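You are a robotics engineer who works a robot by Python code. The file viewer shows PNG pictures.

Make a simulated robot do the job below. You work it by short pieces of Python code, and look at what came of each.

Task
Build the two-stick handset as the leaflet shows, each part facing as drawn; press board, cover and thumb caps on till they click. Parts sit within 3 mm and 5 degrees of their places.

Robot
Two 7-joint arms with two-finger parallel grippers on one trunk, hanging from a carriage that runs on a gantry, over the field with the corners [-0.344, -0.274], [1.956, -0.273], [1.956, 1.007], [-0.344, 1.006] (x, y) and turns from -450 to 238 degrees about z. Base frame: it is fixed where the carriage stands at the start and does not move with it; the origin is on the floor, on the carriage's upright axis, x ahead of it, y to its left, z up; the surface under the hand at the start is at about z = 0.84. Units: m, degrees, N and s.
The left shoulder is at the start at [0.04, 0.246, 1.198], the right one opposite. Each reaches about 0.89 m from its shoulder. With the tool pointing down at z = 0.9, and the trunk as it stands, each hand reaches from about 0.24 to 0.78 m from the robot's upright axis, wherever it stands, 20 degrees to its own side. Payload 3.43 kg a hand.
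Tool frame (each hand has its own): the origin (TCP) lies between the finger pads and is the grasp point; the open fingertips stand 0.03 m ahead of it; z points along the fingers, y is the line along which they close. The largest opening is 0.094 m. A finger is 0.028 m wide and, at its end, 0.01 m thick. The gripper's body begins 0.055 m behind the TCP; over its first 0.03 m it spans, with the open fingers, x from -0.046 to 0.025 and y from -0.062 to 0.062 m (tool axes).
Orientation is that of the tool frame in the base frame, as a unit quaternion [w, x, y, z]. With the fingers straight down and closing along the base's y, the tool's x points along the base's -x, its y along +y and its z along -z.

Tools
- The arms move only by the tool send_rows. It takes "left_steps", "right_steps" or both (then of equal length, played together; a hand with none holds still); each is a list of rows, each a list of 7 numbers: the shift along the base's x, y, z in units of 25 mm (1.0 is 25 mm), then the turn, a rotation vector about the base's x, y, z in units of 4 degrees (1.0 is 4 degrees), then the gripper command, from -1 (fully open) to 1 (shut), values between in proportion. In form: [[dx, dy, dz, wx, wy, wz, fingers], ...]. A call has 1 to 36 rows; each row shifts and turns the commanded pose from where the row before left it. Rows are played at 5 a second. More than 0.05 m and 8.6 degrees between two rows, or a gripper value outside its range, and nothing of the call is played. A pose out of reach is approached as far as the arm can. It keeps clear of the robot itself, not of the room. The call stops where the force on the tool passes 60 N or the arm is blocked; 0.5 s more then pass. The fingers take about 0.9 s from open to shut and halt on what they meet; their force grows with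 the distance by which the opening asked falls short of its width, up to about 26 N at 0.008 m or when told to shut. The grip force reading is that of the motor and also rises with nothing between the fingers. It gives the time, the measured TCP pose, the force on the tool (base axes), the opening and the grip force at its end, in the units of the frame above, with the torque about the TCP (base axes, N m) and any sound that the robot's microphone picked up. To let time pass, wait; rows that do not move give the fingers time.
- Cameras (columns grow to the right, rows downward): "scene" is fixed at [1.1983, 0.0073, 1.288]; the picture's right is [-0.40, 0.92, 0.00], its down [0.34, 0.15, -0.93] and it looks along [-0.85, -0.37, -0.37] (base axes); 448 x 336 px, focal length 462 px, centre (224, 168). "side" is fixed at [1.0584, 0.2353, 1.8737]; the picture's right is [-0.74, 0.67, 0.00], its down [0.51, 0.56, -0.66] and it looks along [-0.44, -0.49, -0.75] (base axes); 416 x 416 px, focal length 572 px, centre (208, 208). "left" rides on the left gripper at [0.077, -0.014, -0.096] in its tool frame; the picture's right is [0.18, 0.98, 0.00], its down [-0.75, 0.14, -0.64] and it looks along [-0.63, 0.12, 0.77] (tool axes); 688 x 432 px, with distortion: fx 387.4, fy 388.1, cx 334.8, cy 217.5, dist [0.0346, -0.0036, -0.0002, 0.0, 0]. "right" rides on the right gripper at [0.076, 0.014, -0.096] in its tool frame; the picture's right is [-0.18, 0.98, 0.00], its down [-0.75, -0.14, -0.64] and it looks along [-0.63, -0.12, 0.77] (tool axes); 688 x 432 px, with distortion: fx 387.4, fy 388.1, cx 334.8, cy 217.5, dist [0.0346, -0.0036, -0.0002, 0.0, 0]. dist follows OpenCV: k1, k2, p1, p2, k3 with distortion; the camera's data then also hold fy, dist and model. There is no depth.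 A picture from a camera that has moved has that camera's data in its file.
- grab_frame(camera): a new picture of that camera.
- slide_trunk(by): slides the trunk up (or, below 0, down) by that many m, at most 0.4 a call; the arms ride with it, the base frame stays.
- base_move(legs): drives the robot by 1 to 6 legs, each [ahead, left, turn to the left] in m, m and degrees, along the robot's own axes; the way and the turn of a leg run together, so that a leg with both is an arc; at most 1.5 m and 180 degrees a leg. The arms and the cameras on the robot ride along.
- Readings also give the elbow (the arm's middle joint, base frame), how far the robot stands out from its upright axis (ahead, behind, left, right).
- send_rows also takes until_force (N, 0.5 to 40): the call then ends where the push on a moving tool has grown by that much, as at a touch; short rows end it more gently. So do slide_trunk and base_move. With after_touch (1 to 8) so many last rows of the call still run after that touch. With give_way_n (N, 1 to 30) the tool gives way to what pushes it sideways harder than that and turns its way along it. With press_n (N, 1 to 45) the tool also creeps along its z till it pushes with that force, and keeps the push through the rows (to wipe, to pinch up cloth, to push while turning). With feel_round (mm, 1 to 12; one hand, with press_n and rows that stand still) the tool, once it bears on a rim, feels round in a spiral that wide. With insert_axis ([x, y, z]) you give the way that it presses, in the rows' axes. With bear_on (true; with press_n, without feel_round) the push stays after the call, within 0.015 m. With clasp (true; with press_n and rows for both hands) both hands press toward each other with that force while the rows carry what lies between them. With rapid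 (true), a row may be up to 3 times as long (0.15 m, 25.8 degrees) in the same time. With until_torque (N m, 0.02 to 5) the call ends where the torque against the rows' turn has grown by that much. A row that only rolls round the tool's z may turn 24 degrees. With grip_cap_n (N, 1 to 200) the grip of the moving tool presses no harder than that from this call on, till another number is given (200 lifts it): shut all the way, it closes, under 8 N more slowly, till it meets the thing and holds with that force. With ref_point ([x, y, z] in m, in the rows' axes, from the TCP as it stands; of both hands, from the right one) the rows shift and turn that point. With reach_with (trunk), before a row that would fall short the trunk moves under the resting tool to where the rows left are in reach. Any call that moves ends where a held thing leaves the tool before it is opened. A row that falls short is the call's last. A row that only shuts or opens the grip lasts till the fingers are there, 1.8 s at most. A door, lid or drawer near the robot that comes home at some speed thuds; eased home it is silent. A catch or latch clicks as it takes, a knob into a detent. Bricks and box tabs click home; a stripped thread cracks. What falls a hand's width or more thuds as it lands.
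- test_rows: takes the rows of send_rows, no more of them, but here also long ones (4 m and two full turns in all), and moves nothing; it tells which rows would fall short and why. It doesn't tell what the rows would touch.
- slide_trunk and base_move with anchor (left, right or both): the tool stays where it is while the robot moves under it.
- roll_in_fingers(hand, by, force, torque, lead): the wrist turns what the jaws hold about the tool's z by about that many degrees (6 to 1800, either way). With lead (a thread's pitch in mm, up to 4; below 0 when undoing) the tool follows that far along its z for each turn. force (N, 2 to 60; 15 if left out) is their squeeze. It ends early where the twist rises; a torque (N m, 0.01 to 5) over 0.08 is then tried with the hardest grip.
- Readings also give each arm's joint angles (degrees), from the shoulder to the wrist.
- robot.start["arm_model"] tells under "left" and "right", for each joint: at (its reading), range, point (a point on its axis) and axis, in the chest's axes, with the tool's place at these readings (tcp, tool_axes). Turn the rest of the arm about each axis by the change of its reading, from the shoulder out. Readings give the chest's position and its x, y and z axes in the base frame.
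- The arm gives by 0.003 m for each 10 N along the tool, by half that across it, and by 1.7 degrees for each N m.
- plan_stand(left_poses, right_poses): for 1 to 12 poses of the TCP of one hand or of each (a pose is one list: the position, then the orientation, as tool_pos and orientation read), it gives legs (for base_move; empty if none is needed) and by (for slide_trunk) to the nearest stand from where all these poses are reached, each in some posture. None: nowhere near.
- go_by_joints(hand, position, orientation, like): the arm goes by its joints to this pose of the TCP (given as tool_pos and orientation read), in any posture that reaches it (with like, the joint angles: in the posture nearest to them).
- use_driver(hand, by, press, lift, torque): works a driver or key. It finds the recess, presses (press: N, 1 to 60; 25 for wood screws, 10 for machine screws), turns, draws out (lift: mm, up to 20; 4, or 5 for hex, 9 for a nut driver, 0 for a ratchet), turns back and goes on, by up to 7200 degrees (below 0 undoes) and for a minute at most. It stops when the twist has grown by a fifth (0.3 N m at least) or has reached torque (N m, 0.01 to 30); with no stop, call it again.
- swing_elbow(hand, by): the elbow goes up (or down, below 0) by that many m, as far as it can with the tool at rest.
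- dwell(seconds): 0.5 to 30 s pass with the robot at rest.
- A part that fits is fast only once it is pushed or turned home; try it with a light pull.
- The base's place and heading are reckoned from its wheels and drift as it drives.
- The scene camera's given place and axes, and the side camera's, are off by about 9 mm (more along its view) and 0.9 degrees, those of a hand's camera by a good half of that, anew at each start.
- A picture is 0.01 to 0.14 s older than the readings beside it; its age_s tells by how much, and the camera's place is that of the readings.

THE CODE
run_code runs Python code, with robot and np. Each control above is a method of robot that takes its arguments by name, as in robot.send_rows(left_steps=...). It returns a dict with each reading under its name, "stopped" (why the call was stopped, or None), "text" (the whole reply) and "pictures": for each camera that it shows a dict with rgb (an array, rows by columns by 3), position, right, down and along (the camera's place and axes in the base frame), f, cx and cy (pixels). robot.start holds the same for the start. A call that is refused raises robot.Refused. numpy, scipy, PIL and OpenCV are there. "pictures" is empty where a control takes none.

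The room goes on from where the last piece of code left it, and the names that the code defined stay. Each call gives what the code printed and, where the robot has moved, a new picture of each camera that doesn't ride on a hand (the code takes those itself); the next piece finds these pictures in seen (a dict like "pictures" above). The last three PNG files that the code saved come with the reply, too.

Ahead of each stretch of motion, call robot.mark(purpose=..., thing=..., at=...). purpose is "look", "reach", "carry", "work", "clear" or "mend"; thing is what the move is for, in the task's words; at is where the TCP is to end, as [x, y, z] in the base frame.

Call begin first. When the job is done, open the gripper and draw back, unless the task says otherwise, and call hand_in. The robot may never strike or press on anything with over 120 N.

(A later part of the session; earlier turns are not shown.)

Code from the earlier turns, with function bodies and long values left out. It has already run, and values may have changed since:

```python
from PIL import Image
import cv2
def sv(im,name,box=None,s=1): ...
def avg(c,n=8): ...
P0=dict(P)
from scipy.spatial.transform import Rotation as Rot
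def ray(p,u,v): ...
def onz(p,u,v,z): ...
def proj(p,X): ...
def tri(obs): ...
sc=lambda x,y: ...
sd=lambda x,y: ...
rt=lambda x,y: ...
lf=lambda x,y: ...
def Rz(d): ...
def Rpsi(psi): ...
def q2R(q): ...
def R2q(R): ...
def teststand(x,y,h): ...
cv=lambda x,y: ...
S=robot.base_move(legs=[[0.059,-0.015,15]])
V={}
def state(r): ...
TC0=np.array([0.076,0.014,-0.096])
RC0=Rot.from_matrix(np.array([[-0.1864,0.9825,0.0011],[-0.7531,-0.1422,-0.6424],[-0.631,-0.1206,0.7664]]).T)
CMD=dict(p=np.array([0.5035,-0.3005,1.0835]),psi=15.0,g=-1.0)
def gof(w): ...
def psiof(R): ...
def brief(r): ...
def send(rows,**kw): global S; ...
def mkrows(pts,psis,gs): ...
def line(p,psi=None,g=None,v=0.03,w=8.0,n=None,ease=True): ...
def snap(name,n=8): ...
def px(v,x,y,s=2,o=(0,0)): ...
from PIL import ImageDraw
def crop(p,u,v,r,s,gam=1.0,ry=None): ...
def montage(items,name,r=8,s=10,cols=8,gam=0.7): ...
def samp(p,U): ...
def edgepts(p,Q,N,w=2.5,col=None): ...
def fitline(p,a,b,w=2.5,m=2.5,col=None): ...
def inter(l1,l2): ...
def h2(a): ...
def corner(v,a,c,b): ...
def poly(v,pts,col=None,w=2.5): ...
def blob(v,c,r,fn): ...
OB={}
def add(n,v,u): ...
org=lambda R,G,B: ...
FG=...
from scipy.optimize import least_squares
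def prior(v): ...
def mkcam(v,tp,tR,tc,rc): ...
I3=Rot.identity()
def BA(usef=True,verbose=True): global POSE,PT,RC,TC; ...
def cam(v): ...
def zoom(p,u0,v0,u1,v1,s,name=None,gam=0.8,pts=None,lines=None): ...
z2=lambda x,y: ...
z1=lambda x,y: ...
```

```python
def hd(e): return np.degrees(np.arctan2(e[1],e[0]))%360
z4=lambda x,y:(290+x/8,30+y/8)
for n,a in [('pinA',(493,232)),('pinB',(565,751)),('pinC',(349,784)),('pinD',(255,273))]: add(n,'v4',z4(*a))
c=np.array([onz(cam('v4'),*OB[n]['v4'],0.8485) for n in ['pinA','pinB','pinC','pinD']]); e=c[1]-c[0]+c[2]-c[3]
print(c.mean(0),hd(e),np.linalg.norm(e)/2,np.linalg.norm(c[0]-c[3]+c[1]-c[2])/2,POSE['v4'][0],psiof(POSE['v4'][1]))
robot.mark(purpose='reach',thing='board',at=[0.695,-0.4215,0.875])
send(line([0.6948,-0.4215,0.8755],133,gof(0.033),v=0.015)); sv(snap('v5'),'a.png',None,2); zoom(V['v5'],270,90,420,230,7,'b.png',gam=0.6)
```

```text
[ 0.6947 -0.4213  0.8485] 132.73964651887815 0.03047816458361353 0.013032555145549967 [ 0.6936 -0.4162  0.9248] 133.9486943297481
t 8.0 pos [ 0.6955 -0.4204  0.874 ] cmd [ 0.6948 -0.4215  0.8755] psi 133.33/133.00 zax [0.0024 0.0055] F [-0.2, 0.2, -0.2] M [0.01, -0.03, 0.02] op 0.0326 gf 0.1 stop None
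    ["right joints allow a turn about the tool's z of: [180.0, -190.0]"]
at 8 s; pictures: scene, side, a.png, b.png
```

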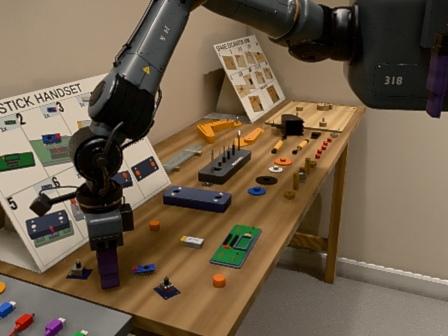

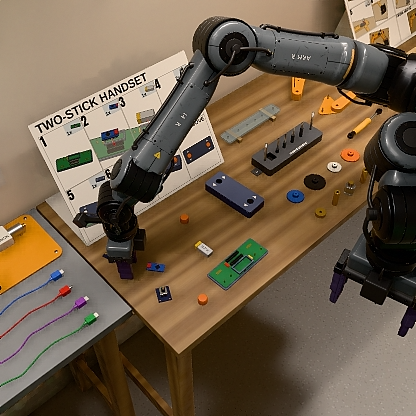

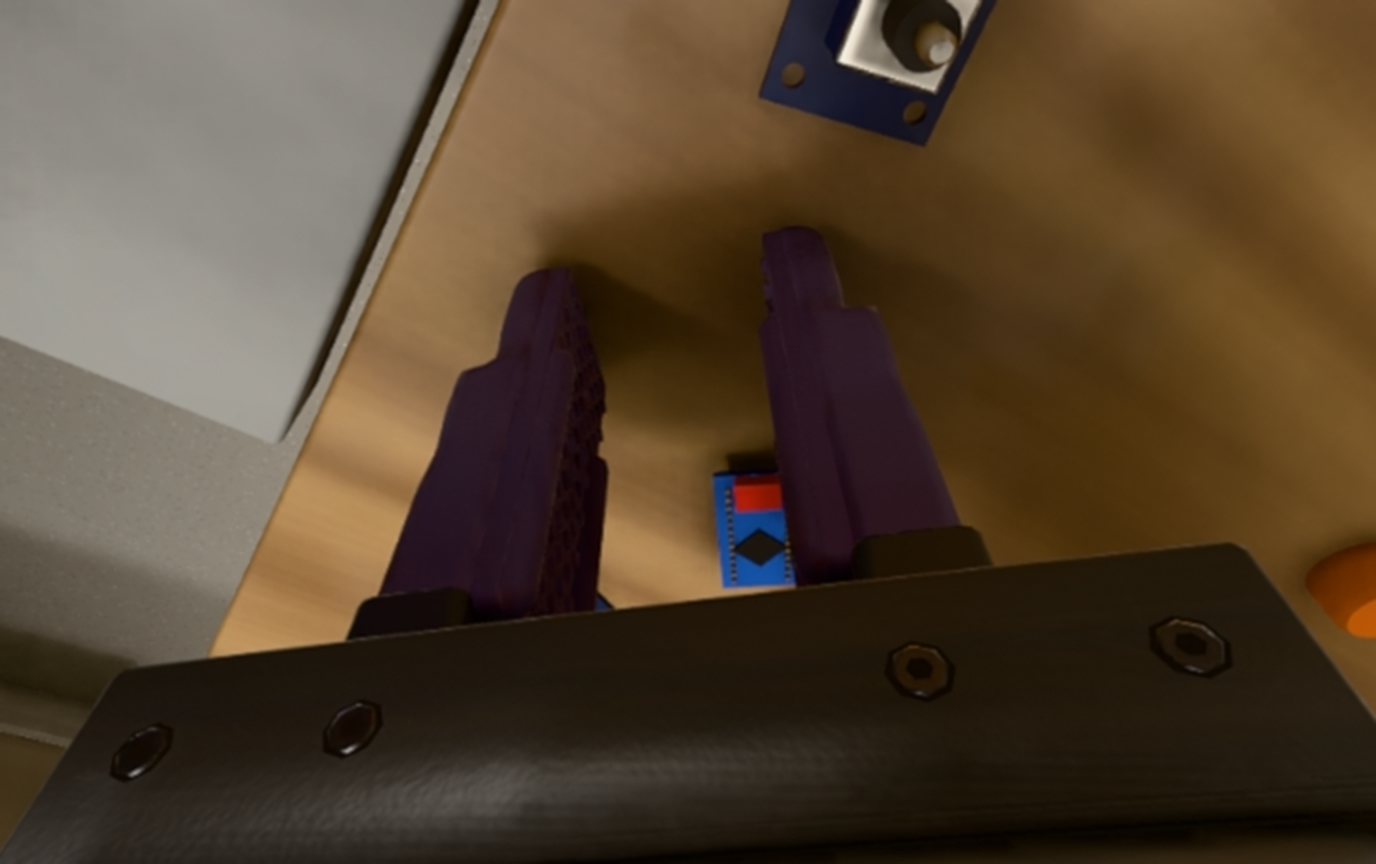

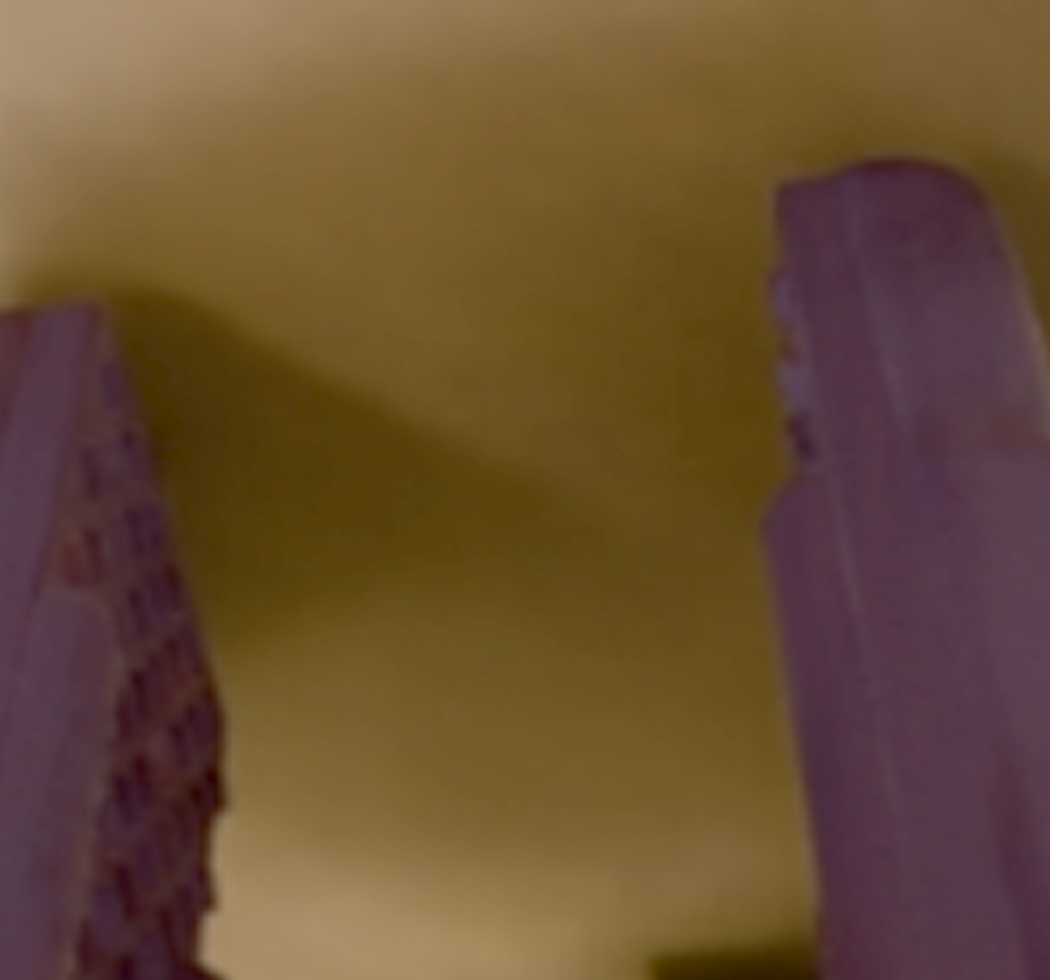

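```python
print(S['text'])
snap('v5b'); print(np.abs(V['v5b']['rgb'].astype(int)-V['v5']['rgb']).max())
zoom(V['v5b'],340,220,420,310,10,'a.png',gam=0.7)
c=np.array([onz(cam('v5b'),*h2(a),0.8482) for a in [(713,475),(722,587),(759,548)]]); print(c,hd(c[1]-c[0]),np.linalg.norm(c[1]-c[0]))
s1=avg('scene'); zoom(s1,60,175,300,305,6,'b.png')
```

```text
t: 8.0
left_tool_pos: [0.5913, 0.072, 1.1783]
left_orientation: [0.001, -0.131, 0.991, 0.0]
left_contact_force: [-0.4, 0.1, -0.3]
left_moment: [-0.01, 0.02, 0.02]
left_opening: 0.094
left_gripper_force: 0.0
left_joint angles: [131.6, -19.3, -128.1, 47.8, -83.6, 62.8, 146.3]
left_elbow: [0.3084, 0.174, 1.3888]
right_tool_pos: [0.6955, -0.4204, 0.874]
right_orientation: [-0.003, 0.918, -0.396, 0.0]
right_contact_force: [-0.2, 0.2, -0.2]
right_moment: [0.01, -0.03, 0.02]
right_opening: 0.0326
right_gripper_force: 0.1
right_joint angles: [-57.1, 137.1, 4.0, 76.2, -31.4, 35.6, 6.0]
right_elbow: [0.4387, -0.396, 1.3046]
right joints allow a turn about the tool's z of: [180.0, -190.0]
trunk travel left (down, up): [-0.511, 0.27]
robot x, y, heading: [0.0607, -0.0067, 14.9]
stands out: [0.589, 0.094, 0.319, 0.666]
chest position: [0.0594, -0.0066, 1.1981]
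chest axes: [[0.9659, 0.2591, 0.0], [-0.2591, 0.9659, 0.0001], [0.0, -0.0001, 1.0]]
2
[[ 0.6705 -0.3953  0.8482]
 [ 0.6476 -0.3659  0.8482]
 [ 0.6485 -0.3821  0.8482]] 127.88296263615932 0.03725035219796601
at 8 s; pictures: a.png, b.png
```

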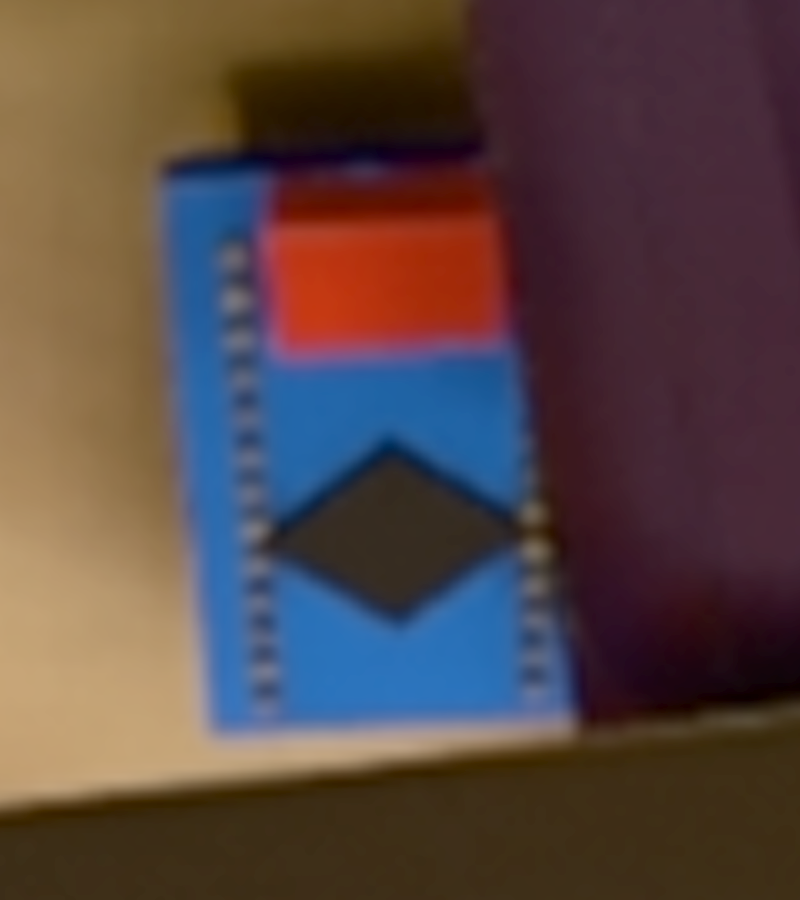

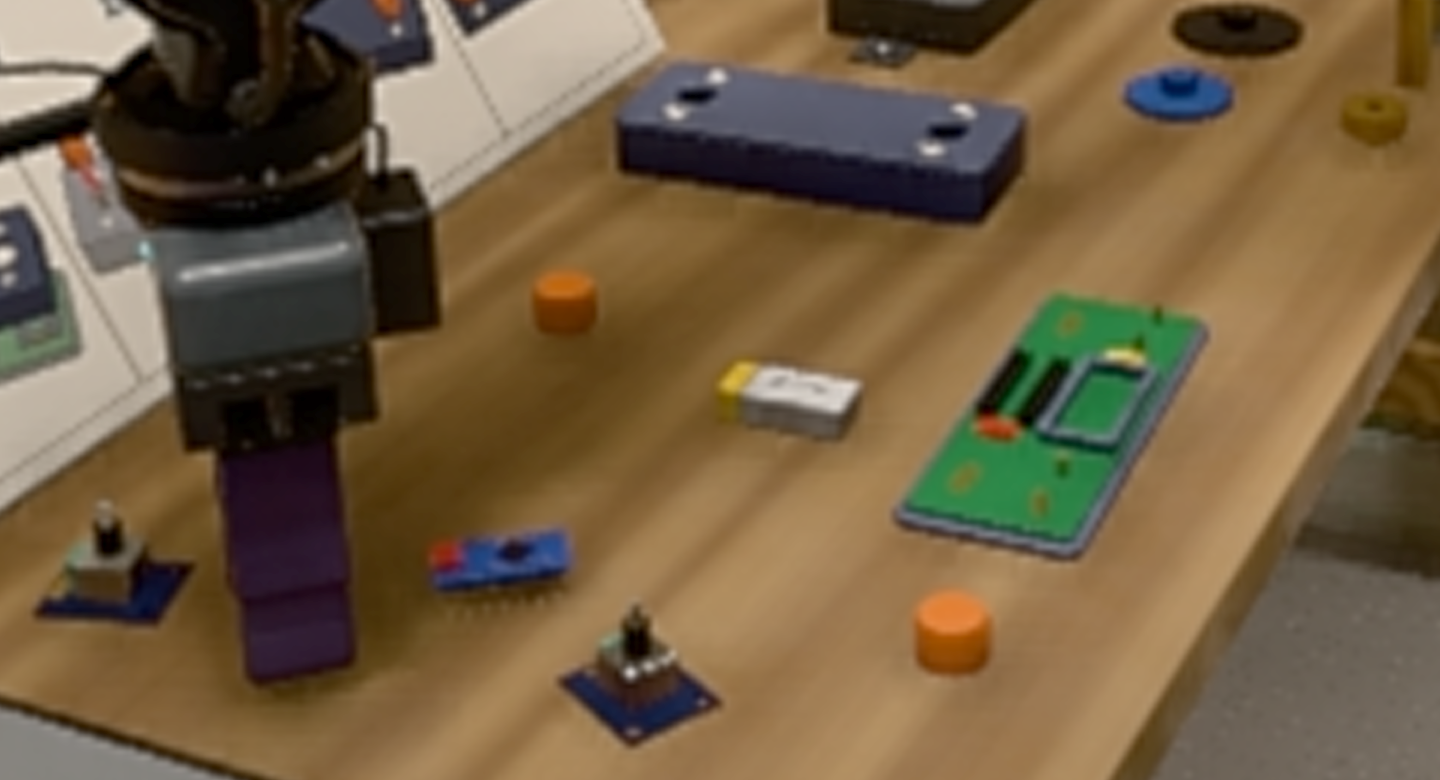

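```python
from math import comb
def curve(ctrl,psi=None,g=None,v=0.03,w=8.0,turn=(0.0,1.0),gat=0.0,n=None):
    C=np.array([CMD['p']]+[np.array(c,float) for c in ctrl]); m=len(C)-1
    psi=CMD['psi'] if psi is None else psi; g=CMD['g'] if g is None else g
    t=np.linspace(0,1,400); Bz=sum(comb(m,i)*(t**i*(1-t)**(m-i))[:,None]*C[i] for i in range(m+1))
    a=CMD['psi']+(psi-CMD['psi'])*np.clip((t-turn[0])/(turn[1]-turn[0]),0,1)
    cost=np.r_[0,np.cumsum(np.maximum(np.linalg.norm(np.diff(Bz,axis=0),axis=1)/v,np.abs(np.diff(a))/w))]
    if n is None: n=max(3,int(np.ceil(cost[-1]+1.2)))
    wts=np.ones(n); wts[0]=wts[-1]=.4
    s=np.cumsum(wts)/wts.sum()*cost[-1]; tt=np.interp(s,cost,t)
    return mkrows(np.stack([np.interp(tt,t,Bz[:,k]) for k in range(3)],1),np.interp(tt,t,a),[g if x>=gat else CMD['g'] for x in tt])
robot.mark(purpose='mend',thing='board',at=[0.6515,-0.3865,0.875])
send(curve([[0.685,-0.412,0.897],[0.6515,-0.3868,0.892]],128,v=0.02)); sv(snap('v6'),'a.png',None,2); zoom(V['v6'],280,70,410,200,7,'b.png',gam=0.6)
```

```text
t 9.4 pos [ 0.6514 -0.3865  0.8921] cmd [ 0.6515 -0.3868  0.892 ] psi 128.05/128.00 zax [-0.0018  0.0009] F [-0.1, 0.0, 0.0] M [0.03, -0.02, 0.0] op 0.0326 gf 0.1 stop None
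    ["right joints allow a turn about the tool's z of: [170.0, -190.0]"]
at 9 s; pictures: scene, side, a.png, b.png
```

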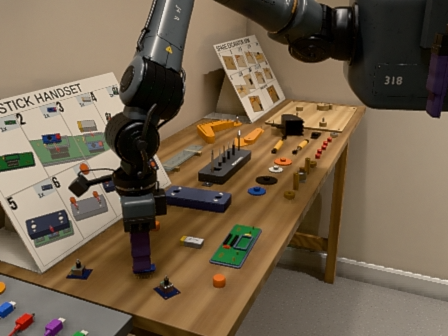

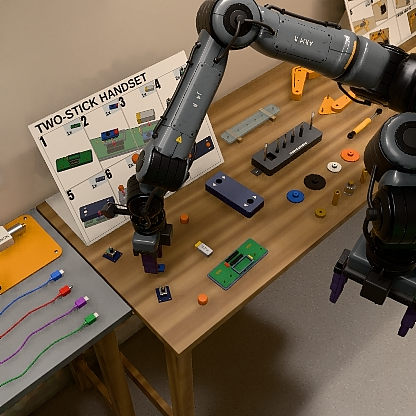

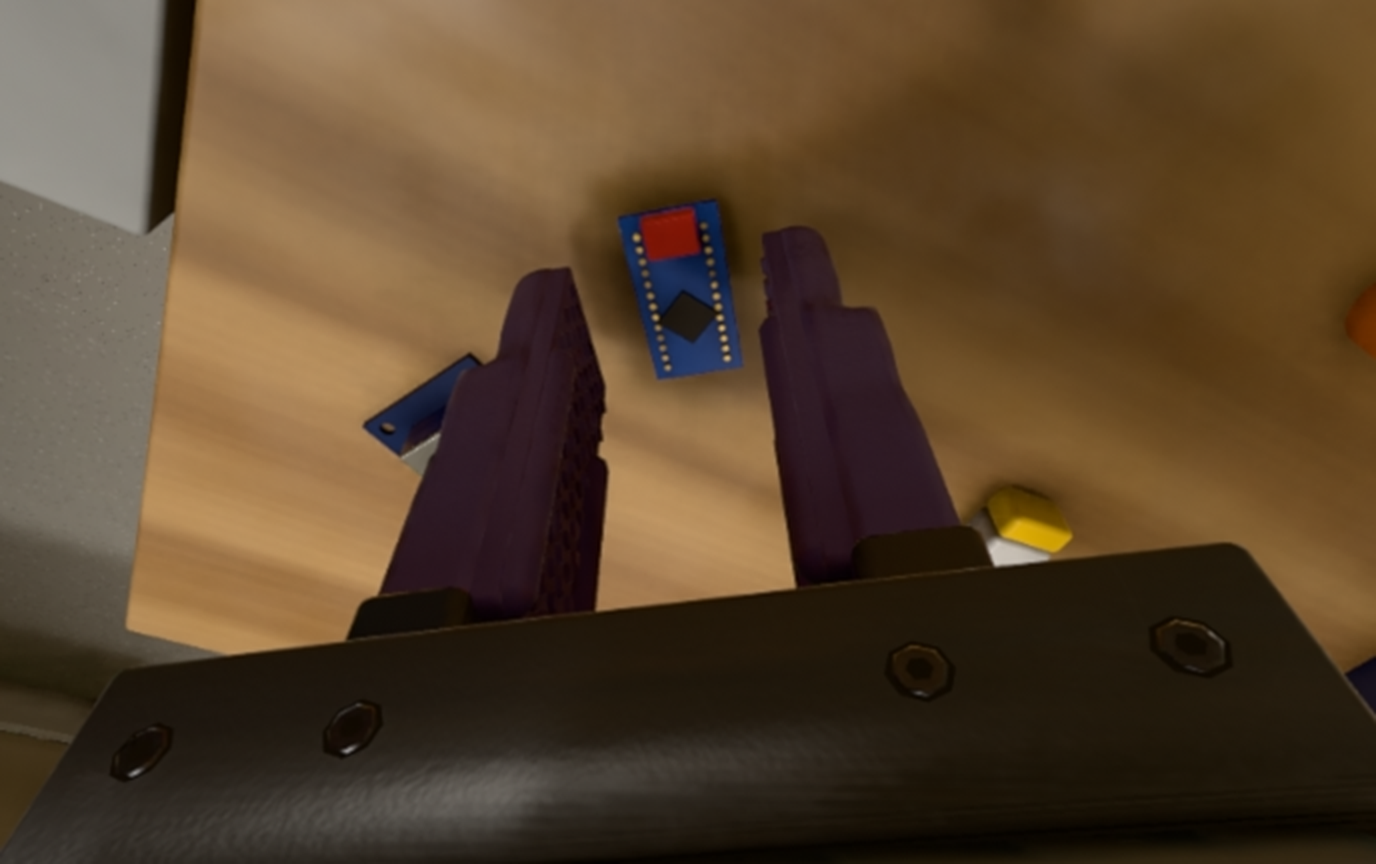

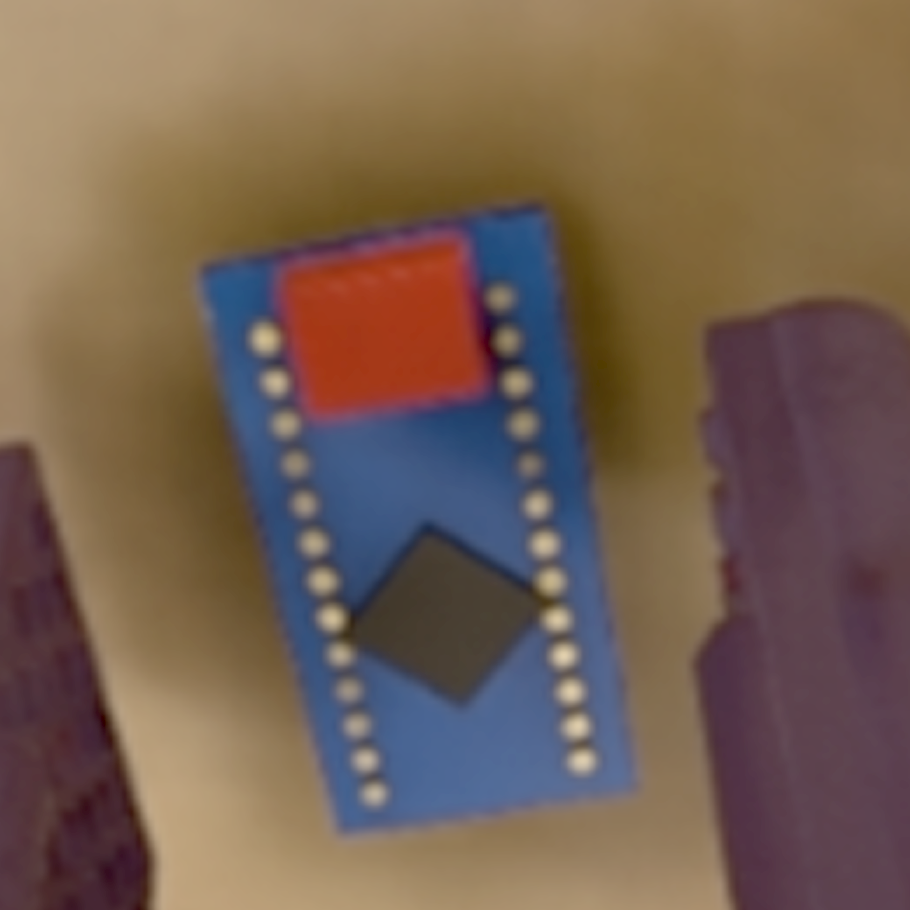

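```python
def tcam(v): return mkcam(v,np.zeros(3),I3,TC,RC)
def fitpose(c,M,U,p0,psi0,full=False,zfix=None):
    M=np.array(M,float);U=np.array(U,float)
    def un(x):
        p=np.array(p0)+x[:3]*1e-3
        if zfix is not None: p[2]=zfix
        return p,(Rot.from_rotvec(np.radians([x[4],x[5],0])) if full else I3)*Rz(psi0+x[3])
    def res(x): p,R=un(x); return (proj(c,p+R.apply(M))-U).ravel()
    s=least_squares(res,np.zeros(6 if full else 4),loss='soft_l1',f_scale=.5); p,R=un(s.x)
    return p,psi0+s.x[3],s.x[4:],float(np.sqrt(np.mean(s.fun**2)))
PIN=np.array([[(i-6)*0.00254,s*0.0065,0] for s in (1,-1) for i in range(13)])
def dots(v,U,r=2.2):
    p=V[v]; g=np.stack(np.meshgrid(np.arange(-r,r+.01,.2),np.arange(-r,r+.01,.2)),-1).reshape(-1,2); g=g[np.linalg.norm(g,axis=1)<=r]; out=[]
    for u in U:
        u=np.array(u,float)
        for it in range(6):
            I=samp(p,u+g)@np.array([.3,.6,.1]); W=np.clip(I-np.percentile(I,45),0,None); u=u+(W[:,None]*g).sum(0)/W.sum()
        out.append(u)
    return np.array(out)
def pinfit(v,c4,psi0):
    c=cam(v); p,a,_,e=fitpose(c,PIN[[0,12,25,13]],c4,prior(v)[0]-[0,0,0.035],psi0)
    U=dots(v,proj(c,p+Rz(a).apply(PIN))); r=fitpose(c,PIN,U,p,a); rf=fitpose(c,PIN,U,p,a,True)
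    tp,tR=POSE[v] if v in POSE else prior(v)
    print('pins',r,'full',rf,'in tool',tR.inv().apply(r[0]-tp),'dpsi',r[1]-psiof(tR)%360,'tcp',tp); return r,U
zz=lambda x,y:(280+x/7,70+y/7)
r,U=pinfit('v6',[zz(499,297),zz(582,761),zz(374,794),zz(264,339)],128)
```

```text
pins (array([ 0.6485, -0.3845,  0.8489]), np.float64(128.25422243339807), array([], dtype=float64), 0.07093848729154108) full (array([ 0.6485, -0.3844,  0.8486]), np.float64(128.26282147730865), array([0.3319, 0.1501]), 0.06235557190882087) in tool [-0.0034  0.0006  0.0423] dpsi 0.17892956797879833 tcp [ 0.6511 -0.3868  0.8911]
at 9 s; pictures: none, as the robot has not moved
```

```python
T=CMD['p']+[-0.0026,0.0023,-0.0162]
robot.mark(purpose='reach',thing='board',at=T.tolist())
send(line(T,128.2,v=0.008)+[[0,0,0,0,0,0,1]]); sv(snap('v7'),'a.png',None,2); zoom(V['v7'],280,95,410,225,7,'b.png',gam=0.6)
```

```text
t 11.2 pos [ 0.6483 -0.3851  0.8756] cmd [ 0.6489 -0.3845  0.8758] psi 128.30/128.20 zax [0. 0.] F [0.1, 0.2, 0.3] M [-0.03, 0.0, 0.01] op 0.0178 gf 26.0 stop None
    ["right joints allow a turn about the tool's z of: [170.0, -200.0]"]
at 11 s; pictures: scene, side, a.png, b.png
```

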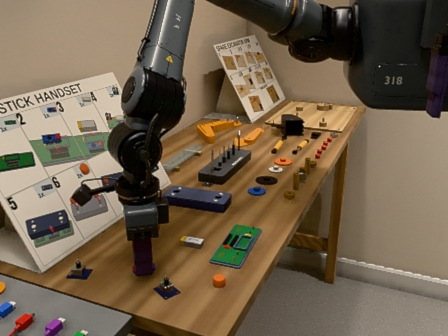

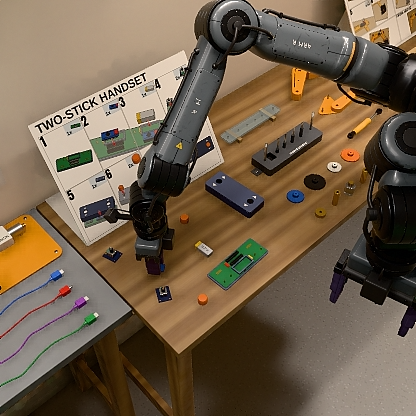

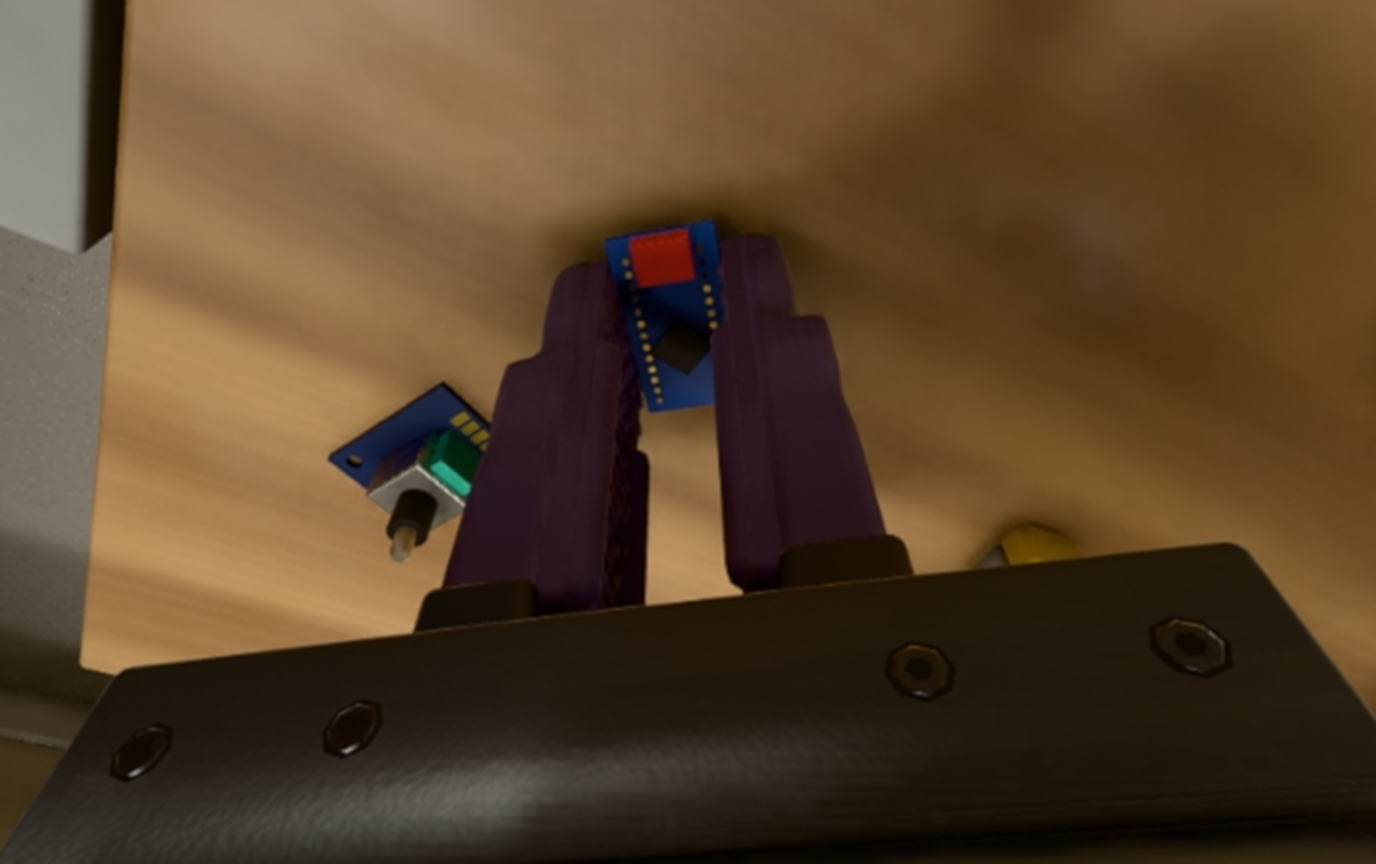

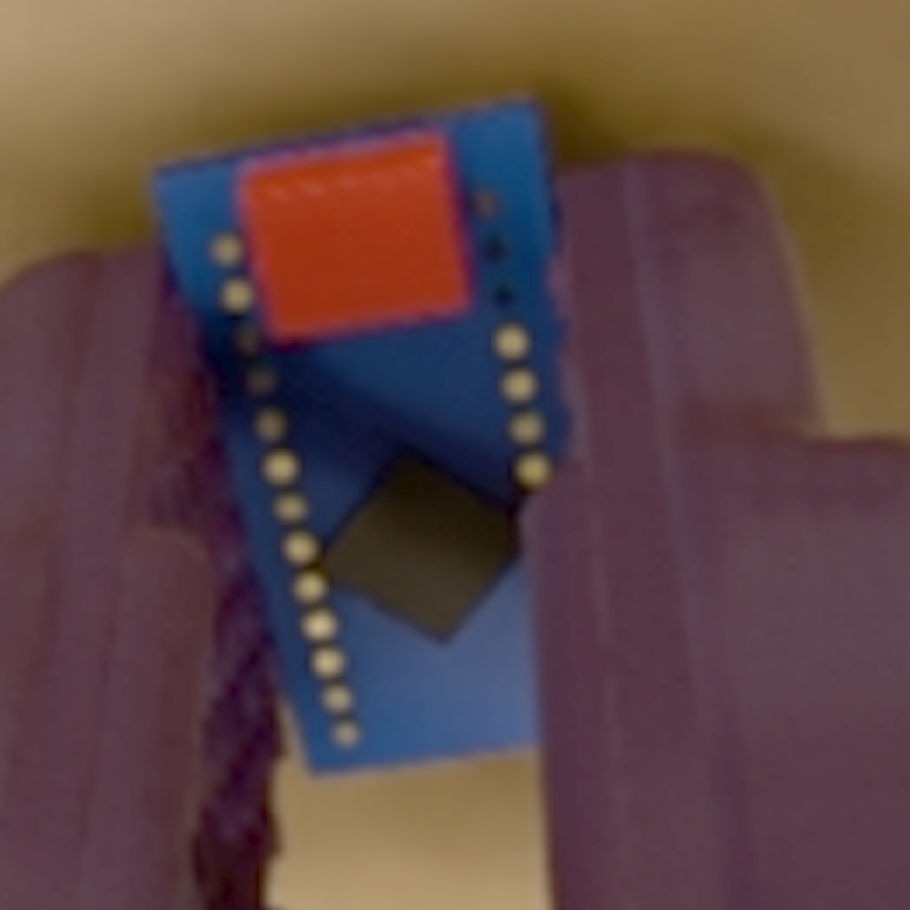

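```python
robot.mark(purpose='carry',thing='board',at=[0.5065,-0.2842,0.881])
p=CMD['p']
send(curve([[p[0],p[1],0.945],[0.56,-0.32,0.95],[0.5065,-0.2842,0.94]],183.3,turn=(0.12,1))); sv(snap('v8'),'a.png',None,2); zoom(V['v8'],220,0,440,220,5,'b.png',gam=0.6)
```

```text
t 13.4 pos [ 0.5039 -0.2837  0.942 ] cmd [ 0.5065 -0.2842  0.94  ] psi 183.32/183.30 zax [0.0018 0.0061] F [-1.0, -0.6, -0.1] M [-0.03, -0.01, -0.02] op 0.0178 gf 25.6 stop None
    ["right joints allow a turn about the tool's z of: [200.0, -150.0]"]
at 13 s; pictures: scene, side, a.png, b.png
```

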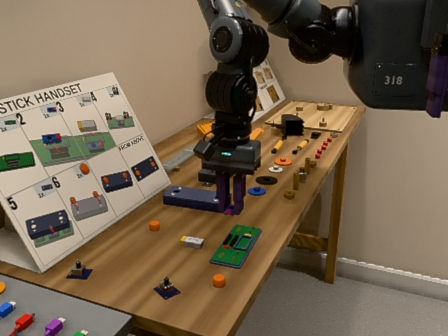

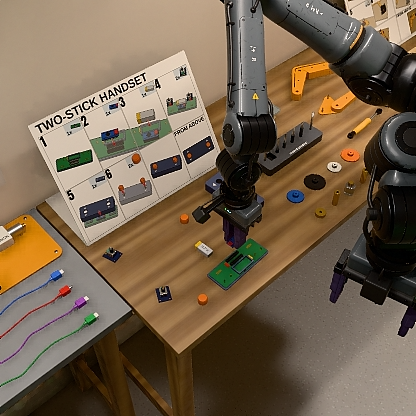

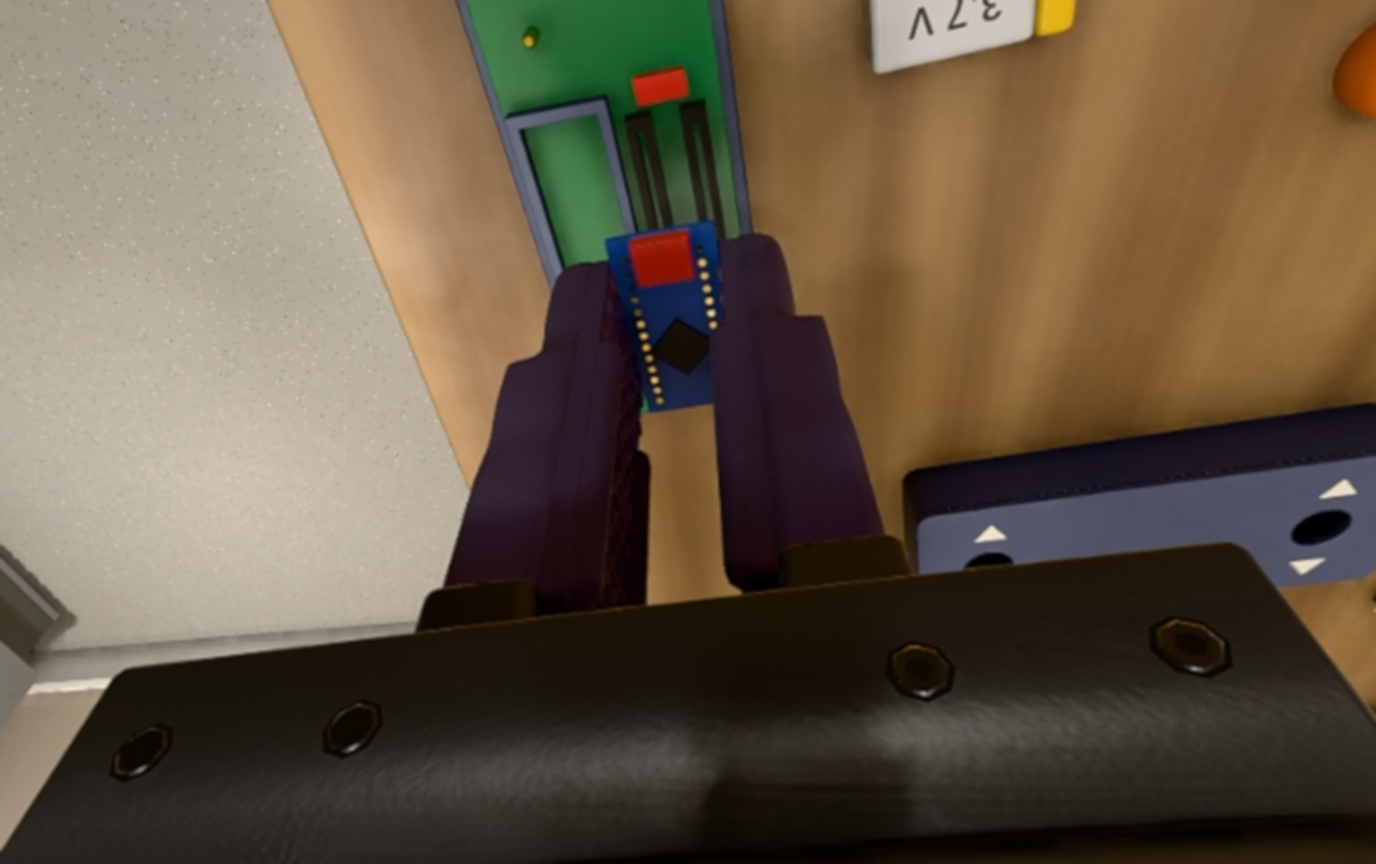

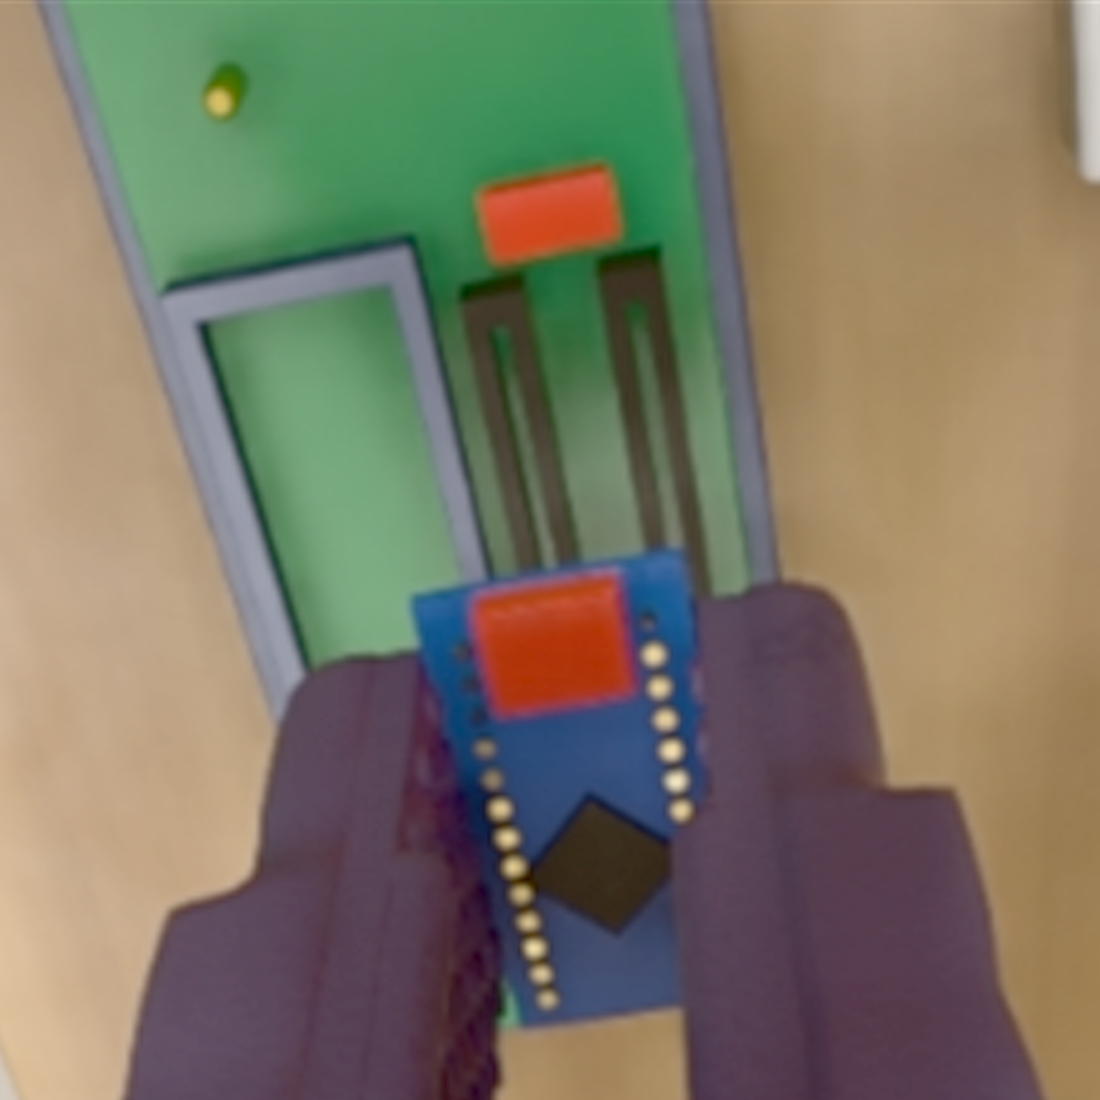

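```python
z8=lambda x,y:(220+x/5,y/5)
for n,a in [('pg3',(220,101)),('red',(551,216)),('cr_o',(412,247)),('cr_i++',(197,322)),('cr_i+-',(389,286)),('h2+',(461,297)),('h2-',(522,285)),('h1+',(598,269)),('h1-',(659,258))]: add(n,'v8',z8(*a))
add('tc','v6',corner('v6',(133,560),(126,628),(190,645))); add('sb0','v6',h2((470,352.5))); add('sb3','v6',h2((362.5,425)))
add('sb0','v7',corner('v7',(380,424),(443,382),(480,420))); add('sb3','v7',corner('v7',(380,424),(329,458),(362,484)))
FG+=[('v6',1,-1,h2((570,267))),('v6',1,1,h2((762.5,234)))]
BA()
def heldpins(v,idx,p0=(0,0,0.026)):
    c=tcam(v); F=Rot.from_euler('y',180,degrees=True); M=F.apply(PIN)[idx]; p=np.array(p0); a=0
    for it in range(2):
        U=dots(v,proj(c,p+Rz(a).apply(M))); r=fitpose(c,M,U,p,a); p,a=r[:2]
    print(v,r,fitpose(c,M,U,p,a,True)); return r
heldpins('v7',[3,4,5,13,14,17,18,19,20,21,22,23,24,25]); HB=heldpins('v8',[1,2,3,4,5,18,19,20,21,22,23,24,25])
```

```text
cost 27.766853333307523 x [ 1.3161 -0.418   0.8144  5.4959 -2.4367  1.3902  0.6699  0.9143 -0.0176  1.6662] sd [0.8803 0.3622 1.0104 2.0451 2.5527 2.0301 0.2553 0.209  0.6901 0.7437]
bl0 v2 [-0.2556 -0.8772]
F v3 1 -1 [ 0.1053 -0.0413]
F v3 -1 -1 [0.5098 1.1874]
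F v2 1 1 [ 0.1931 -0.1153]
F v2 -1 1 [-0.1864 -2.5319]
F v4 1 -1 [-0.0867  0.0695]
F v4 -1 -1 [0.0453 0.5154]
F v4 1 1 [ 0.163  -0.0352]
F v6 1 -1 [-0.1638  0.2603]
F v6 1 1 [-0.3067  0.0835]
start [ 0.0301  0.161  -0.0096  0.039  -0.0057  0.2398]
v1 [-0.2619 -0.1852  0.0599 -0.6693 -0.392   0.8237]
v2 [-0.0857 -0.3982  0.5065 -0.0194  0.4238 -4.2577]
v3 [ 0.2063  0.2931  0.1826  0.308  -0.9148  1.0028]
v4 [-0.1008  0.3617 -0.674  -0.0748  0.7768  0.1788]
v6 [ 0.3983 -0.2582 -0.0943 -0.2517 -0.1179 -0.4732]
v7 [-0.8868  0.3893  0.1009  0.0313  0.2432  0.64  ]
v8 [ 0.6204 -0.204  -0.1392 -0.2245 -0.4074 -0.197 ]
tc [ 0.7467 -0.1954  0.8377]
bl0 [ 0.7015 -0.443   0.8456]
bl1 [ 0.6751 -0.4146  0.8466]
bl2 [ 0.6893 -0.4017  0.8465]
sb0 [ 0.6839 -0.3468  0.8394]
sb1 [ 0.6578 -0.3327  0.8389]
sb2 [ 0.675  -0.2997  0.8386]
sb3 [ 0.7009 -0.3138  0.8395]
capB [ 0.6292 -0.2534  0.8434]
capA [ 0.5101 -0.4494  0.8441]
pad [ 0.5559 -0.2817  0.8442]
spad [ 0.6728 -0.3365  0.8398]
usb [ 0.8184 -0.3757  0.844 ]
gc [ 0.7528 -0.3406  0.8341]
red [ 0.5295 -0.2826  0.8477]
chip [ 0.6926 -0.4193  0.8472]
cr_o [ 0.5288 -0.2696  0.8487]
cr_i++ [ 0.5247 -0.2482  0.8492]
cr_i+- [ 0.526  -0.267   0.8501]
h1- [ 0.5251 -0.2924  0.8493]
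h1+ [ 0.5248 -0.2865  0.8497]
h2- [ 0.5243 -0.2794  0.8494]
h2+ [ 0.524  -0.2734  0.8499]
pg3 [ 0.5435 -0.2555  0.8516]
pg4 [ 0.5647 -0.2542  0.8513]
v7 (array([ 0.0013, -0.    ,  0.0259]), np.float64(0.13199052185583843), array([], dtype=float64), 0.06553086003744596) (array([ 0.0012, -0.    ,  0.0261]), np.float64(0.13695969544437772), array([ 0.0591, -0.1374]), 0.0637238488644565)
v8 (array([ 0.0013, -0.    ,  0.0259]), np.float64(0.08093545560347225), array([], dtype=float64), 0.07526262764363524) (array([ 0.0012, -0.0001,  0.026 ]), np.float64(0.08405637559784922), array([-0.217 , -0.2371]), 0.07289154801223997)
at 13 s; pictures: none, as the robot has not moved
```

```python
def ortho(c,O,th,hx,hy,s=10,name=None,gam=0.7,lines=None,grid=10):
    # mm units; x right, y up
    xs=np.arange(-hx*s,hx*s)/s; ys=-np.arange(-hy*s,hy*s)/s; X,Y=np.meshgrid(xs,ys)
    W=np.array(O)+Rz(th).apply(np.stack([X.ravel(),Y.ravel(),0*X.ravel()],1)*1e-3); U=proj(c,W).reshape(*X.shape,2).astype(np.float32)
    im=cv2.remap(c['rgb'],U[...,0],U[...,1],cv2.INTER_CUBIC); I=Image.fromarray((255*(im/255.)**gam).astype(np.uint8)); d=ImageDraw.Draw(I)
    f=lambda x,y:((x+hx)*s,(hy-y)*s)
    if grid:
        for x in range(-(hx//grid)*grid,hx+1,grid):
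            for y in range(-(hy//grid)*grid,hy+1,grid):
                a,b=f(x,y); d.line([a-3,b,a+3,b],fill=(0,255,255)); d.line([a,b-3,a,b+3],fill=(0,255,255))
    for L in (lines or []): d.line([f(*u[:2]) for u in L],fill=(255,0,255))
    if name: I.save(name)
    return I
def stack(Is,name,vert=True):
    if vert: I=Image.new('RGB',(max(i.width for i in Is),sum(i.height+4 for i in Is)))
    else: I=Image.new('RGB',(sum(i.width+4 for i in Is),max(i.height for i in Is)))
    o=0
    for i in Is: I.paste(i,(0,o) if vert else (o,0)); o+=(i.height if vert else i.width)+4
    I.save(name)
BO=np.array([0.5052,-0.2708,0.0]); BT=3.7
stack([ortho(cam(v),BO+[0,0,0.8495],BT,80,32,7) for v in ['v1','v2','v8']],'a.png')
stack([ortho(cam(v),BO+[0,0,0.8442],BT,80,32,7) for v in ['start','v3','v2']],'b.png')
```

```text
at 13 s; pictures: a.png, b.png
```

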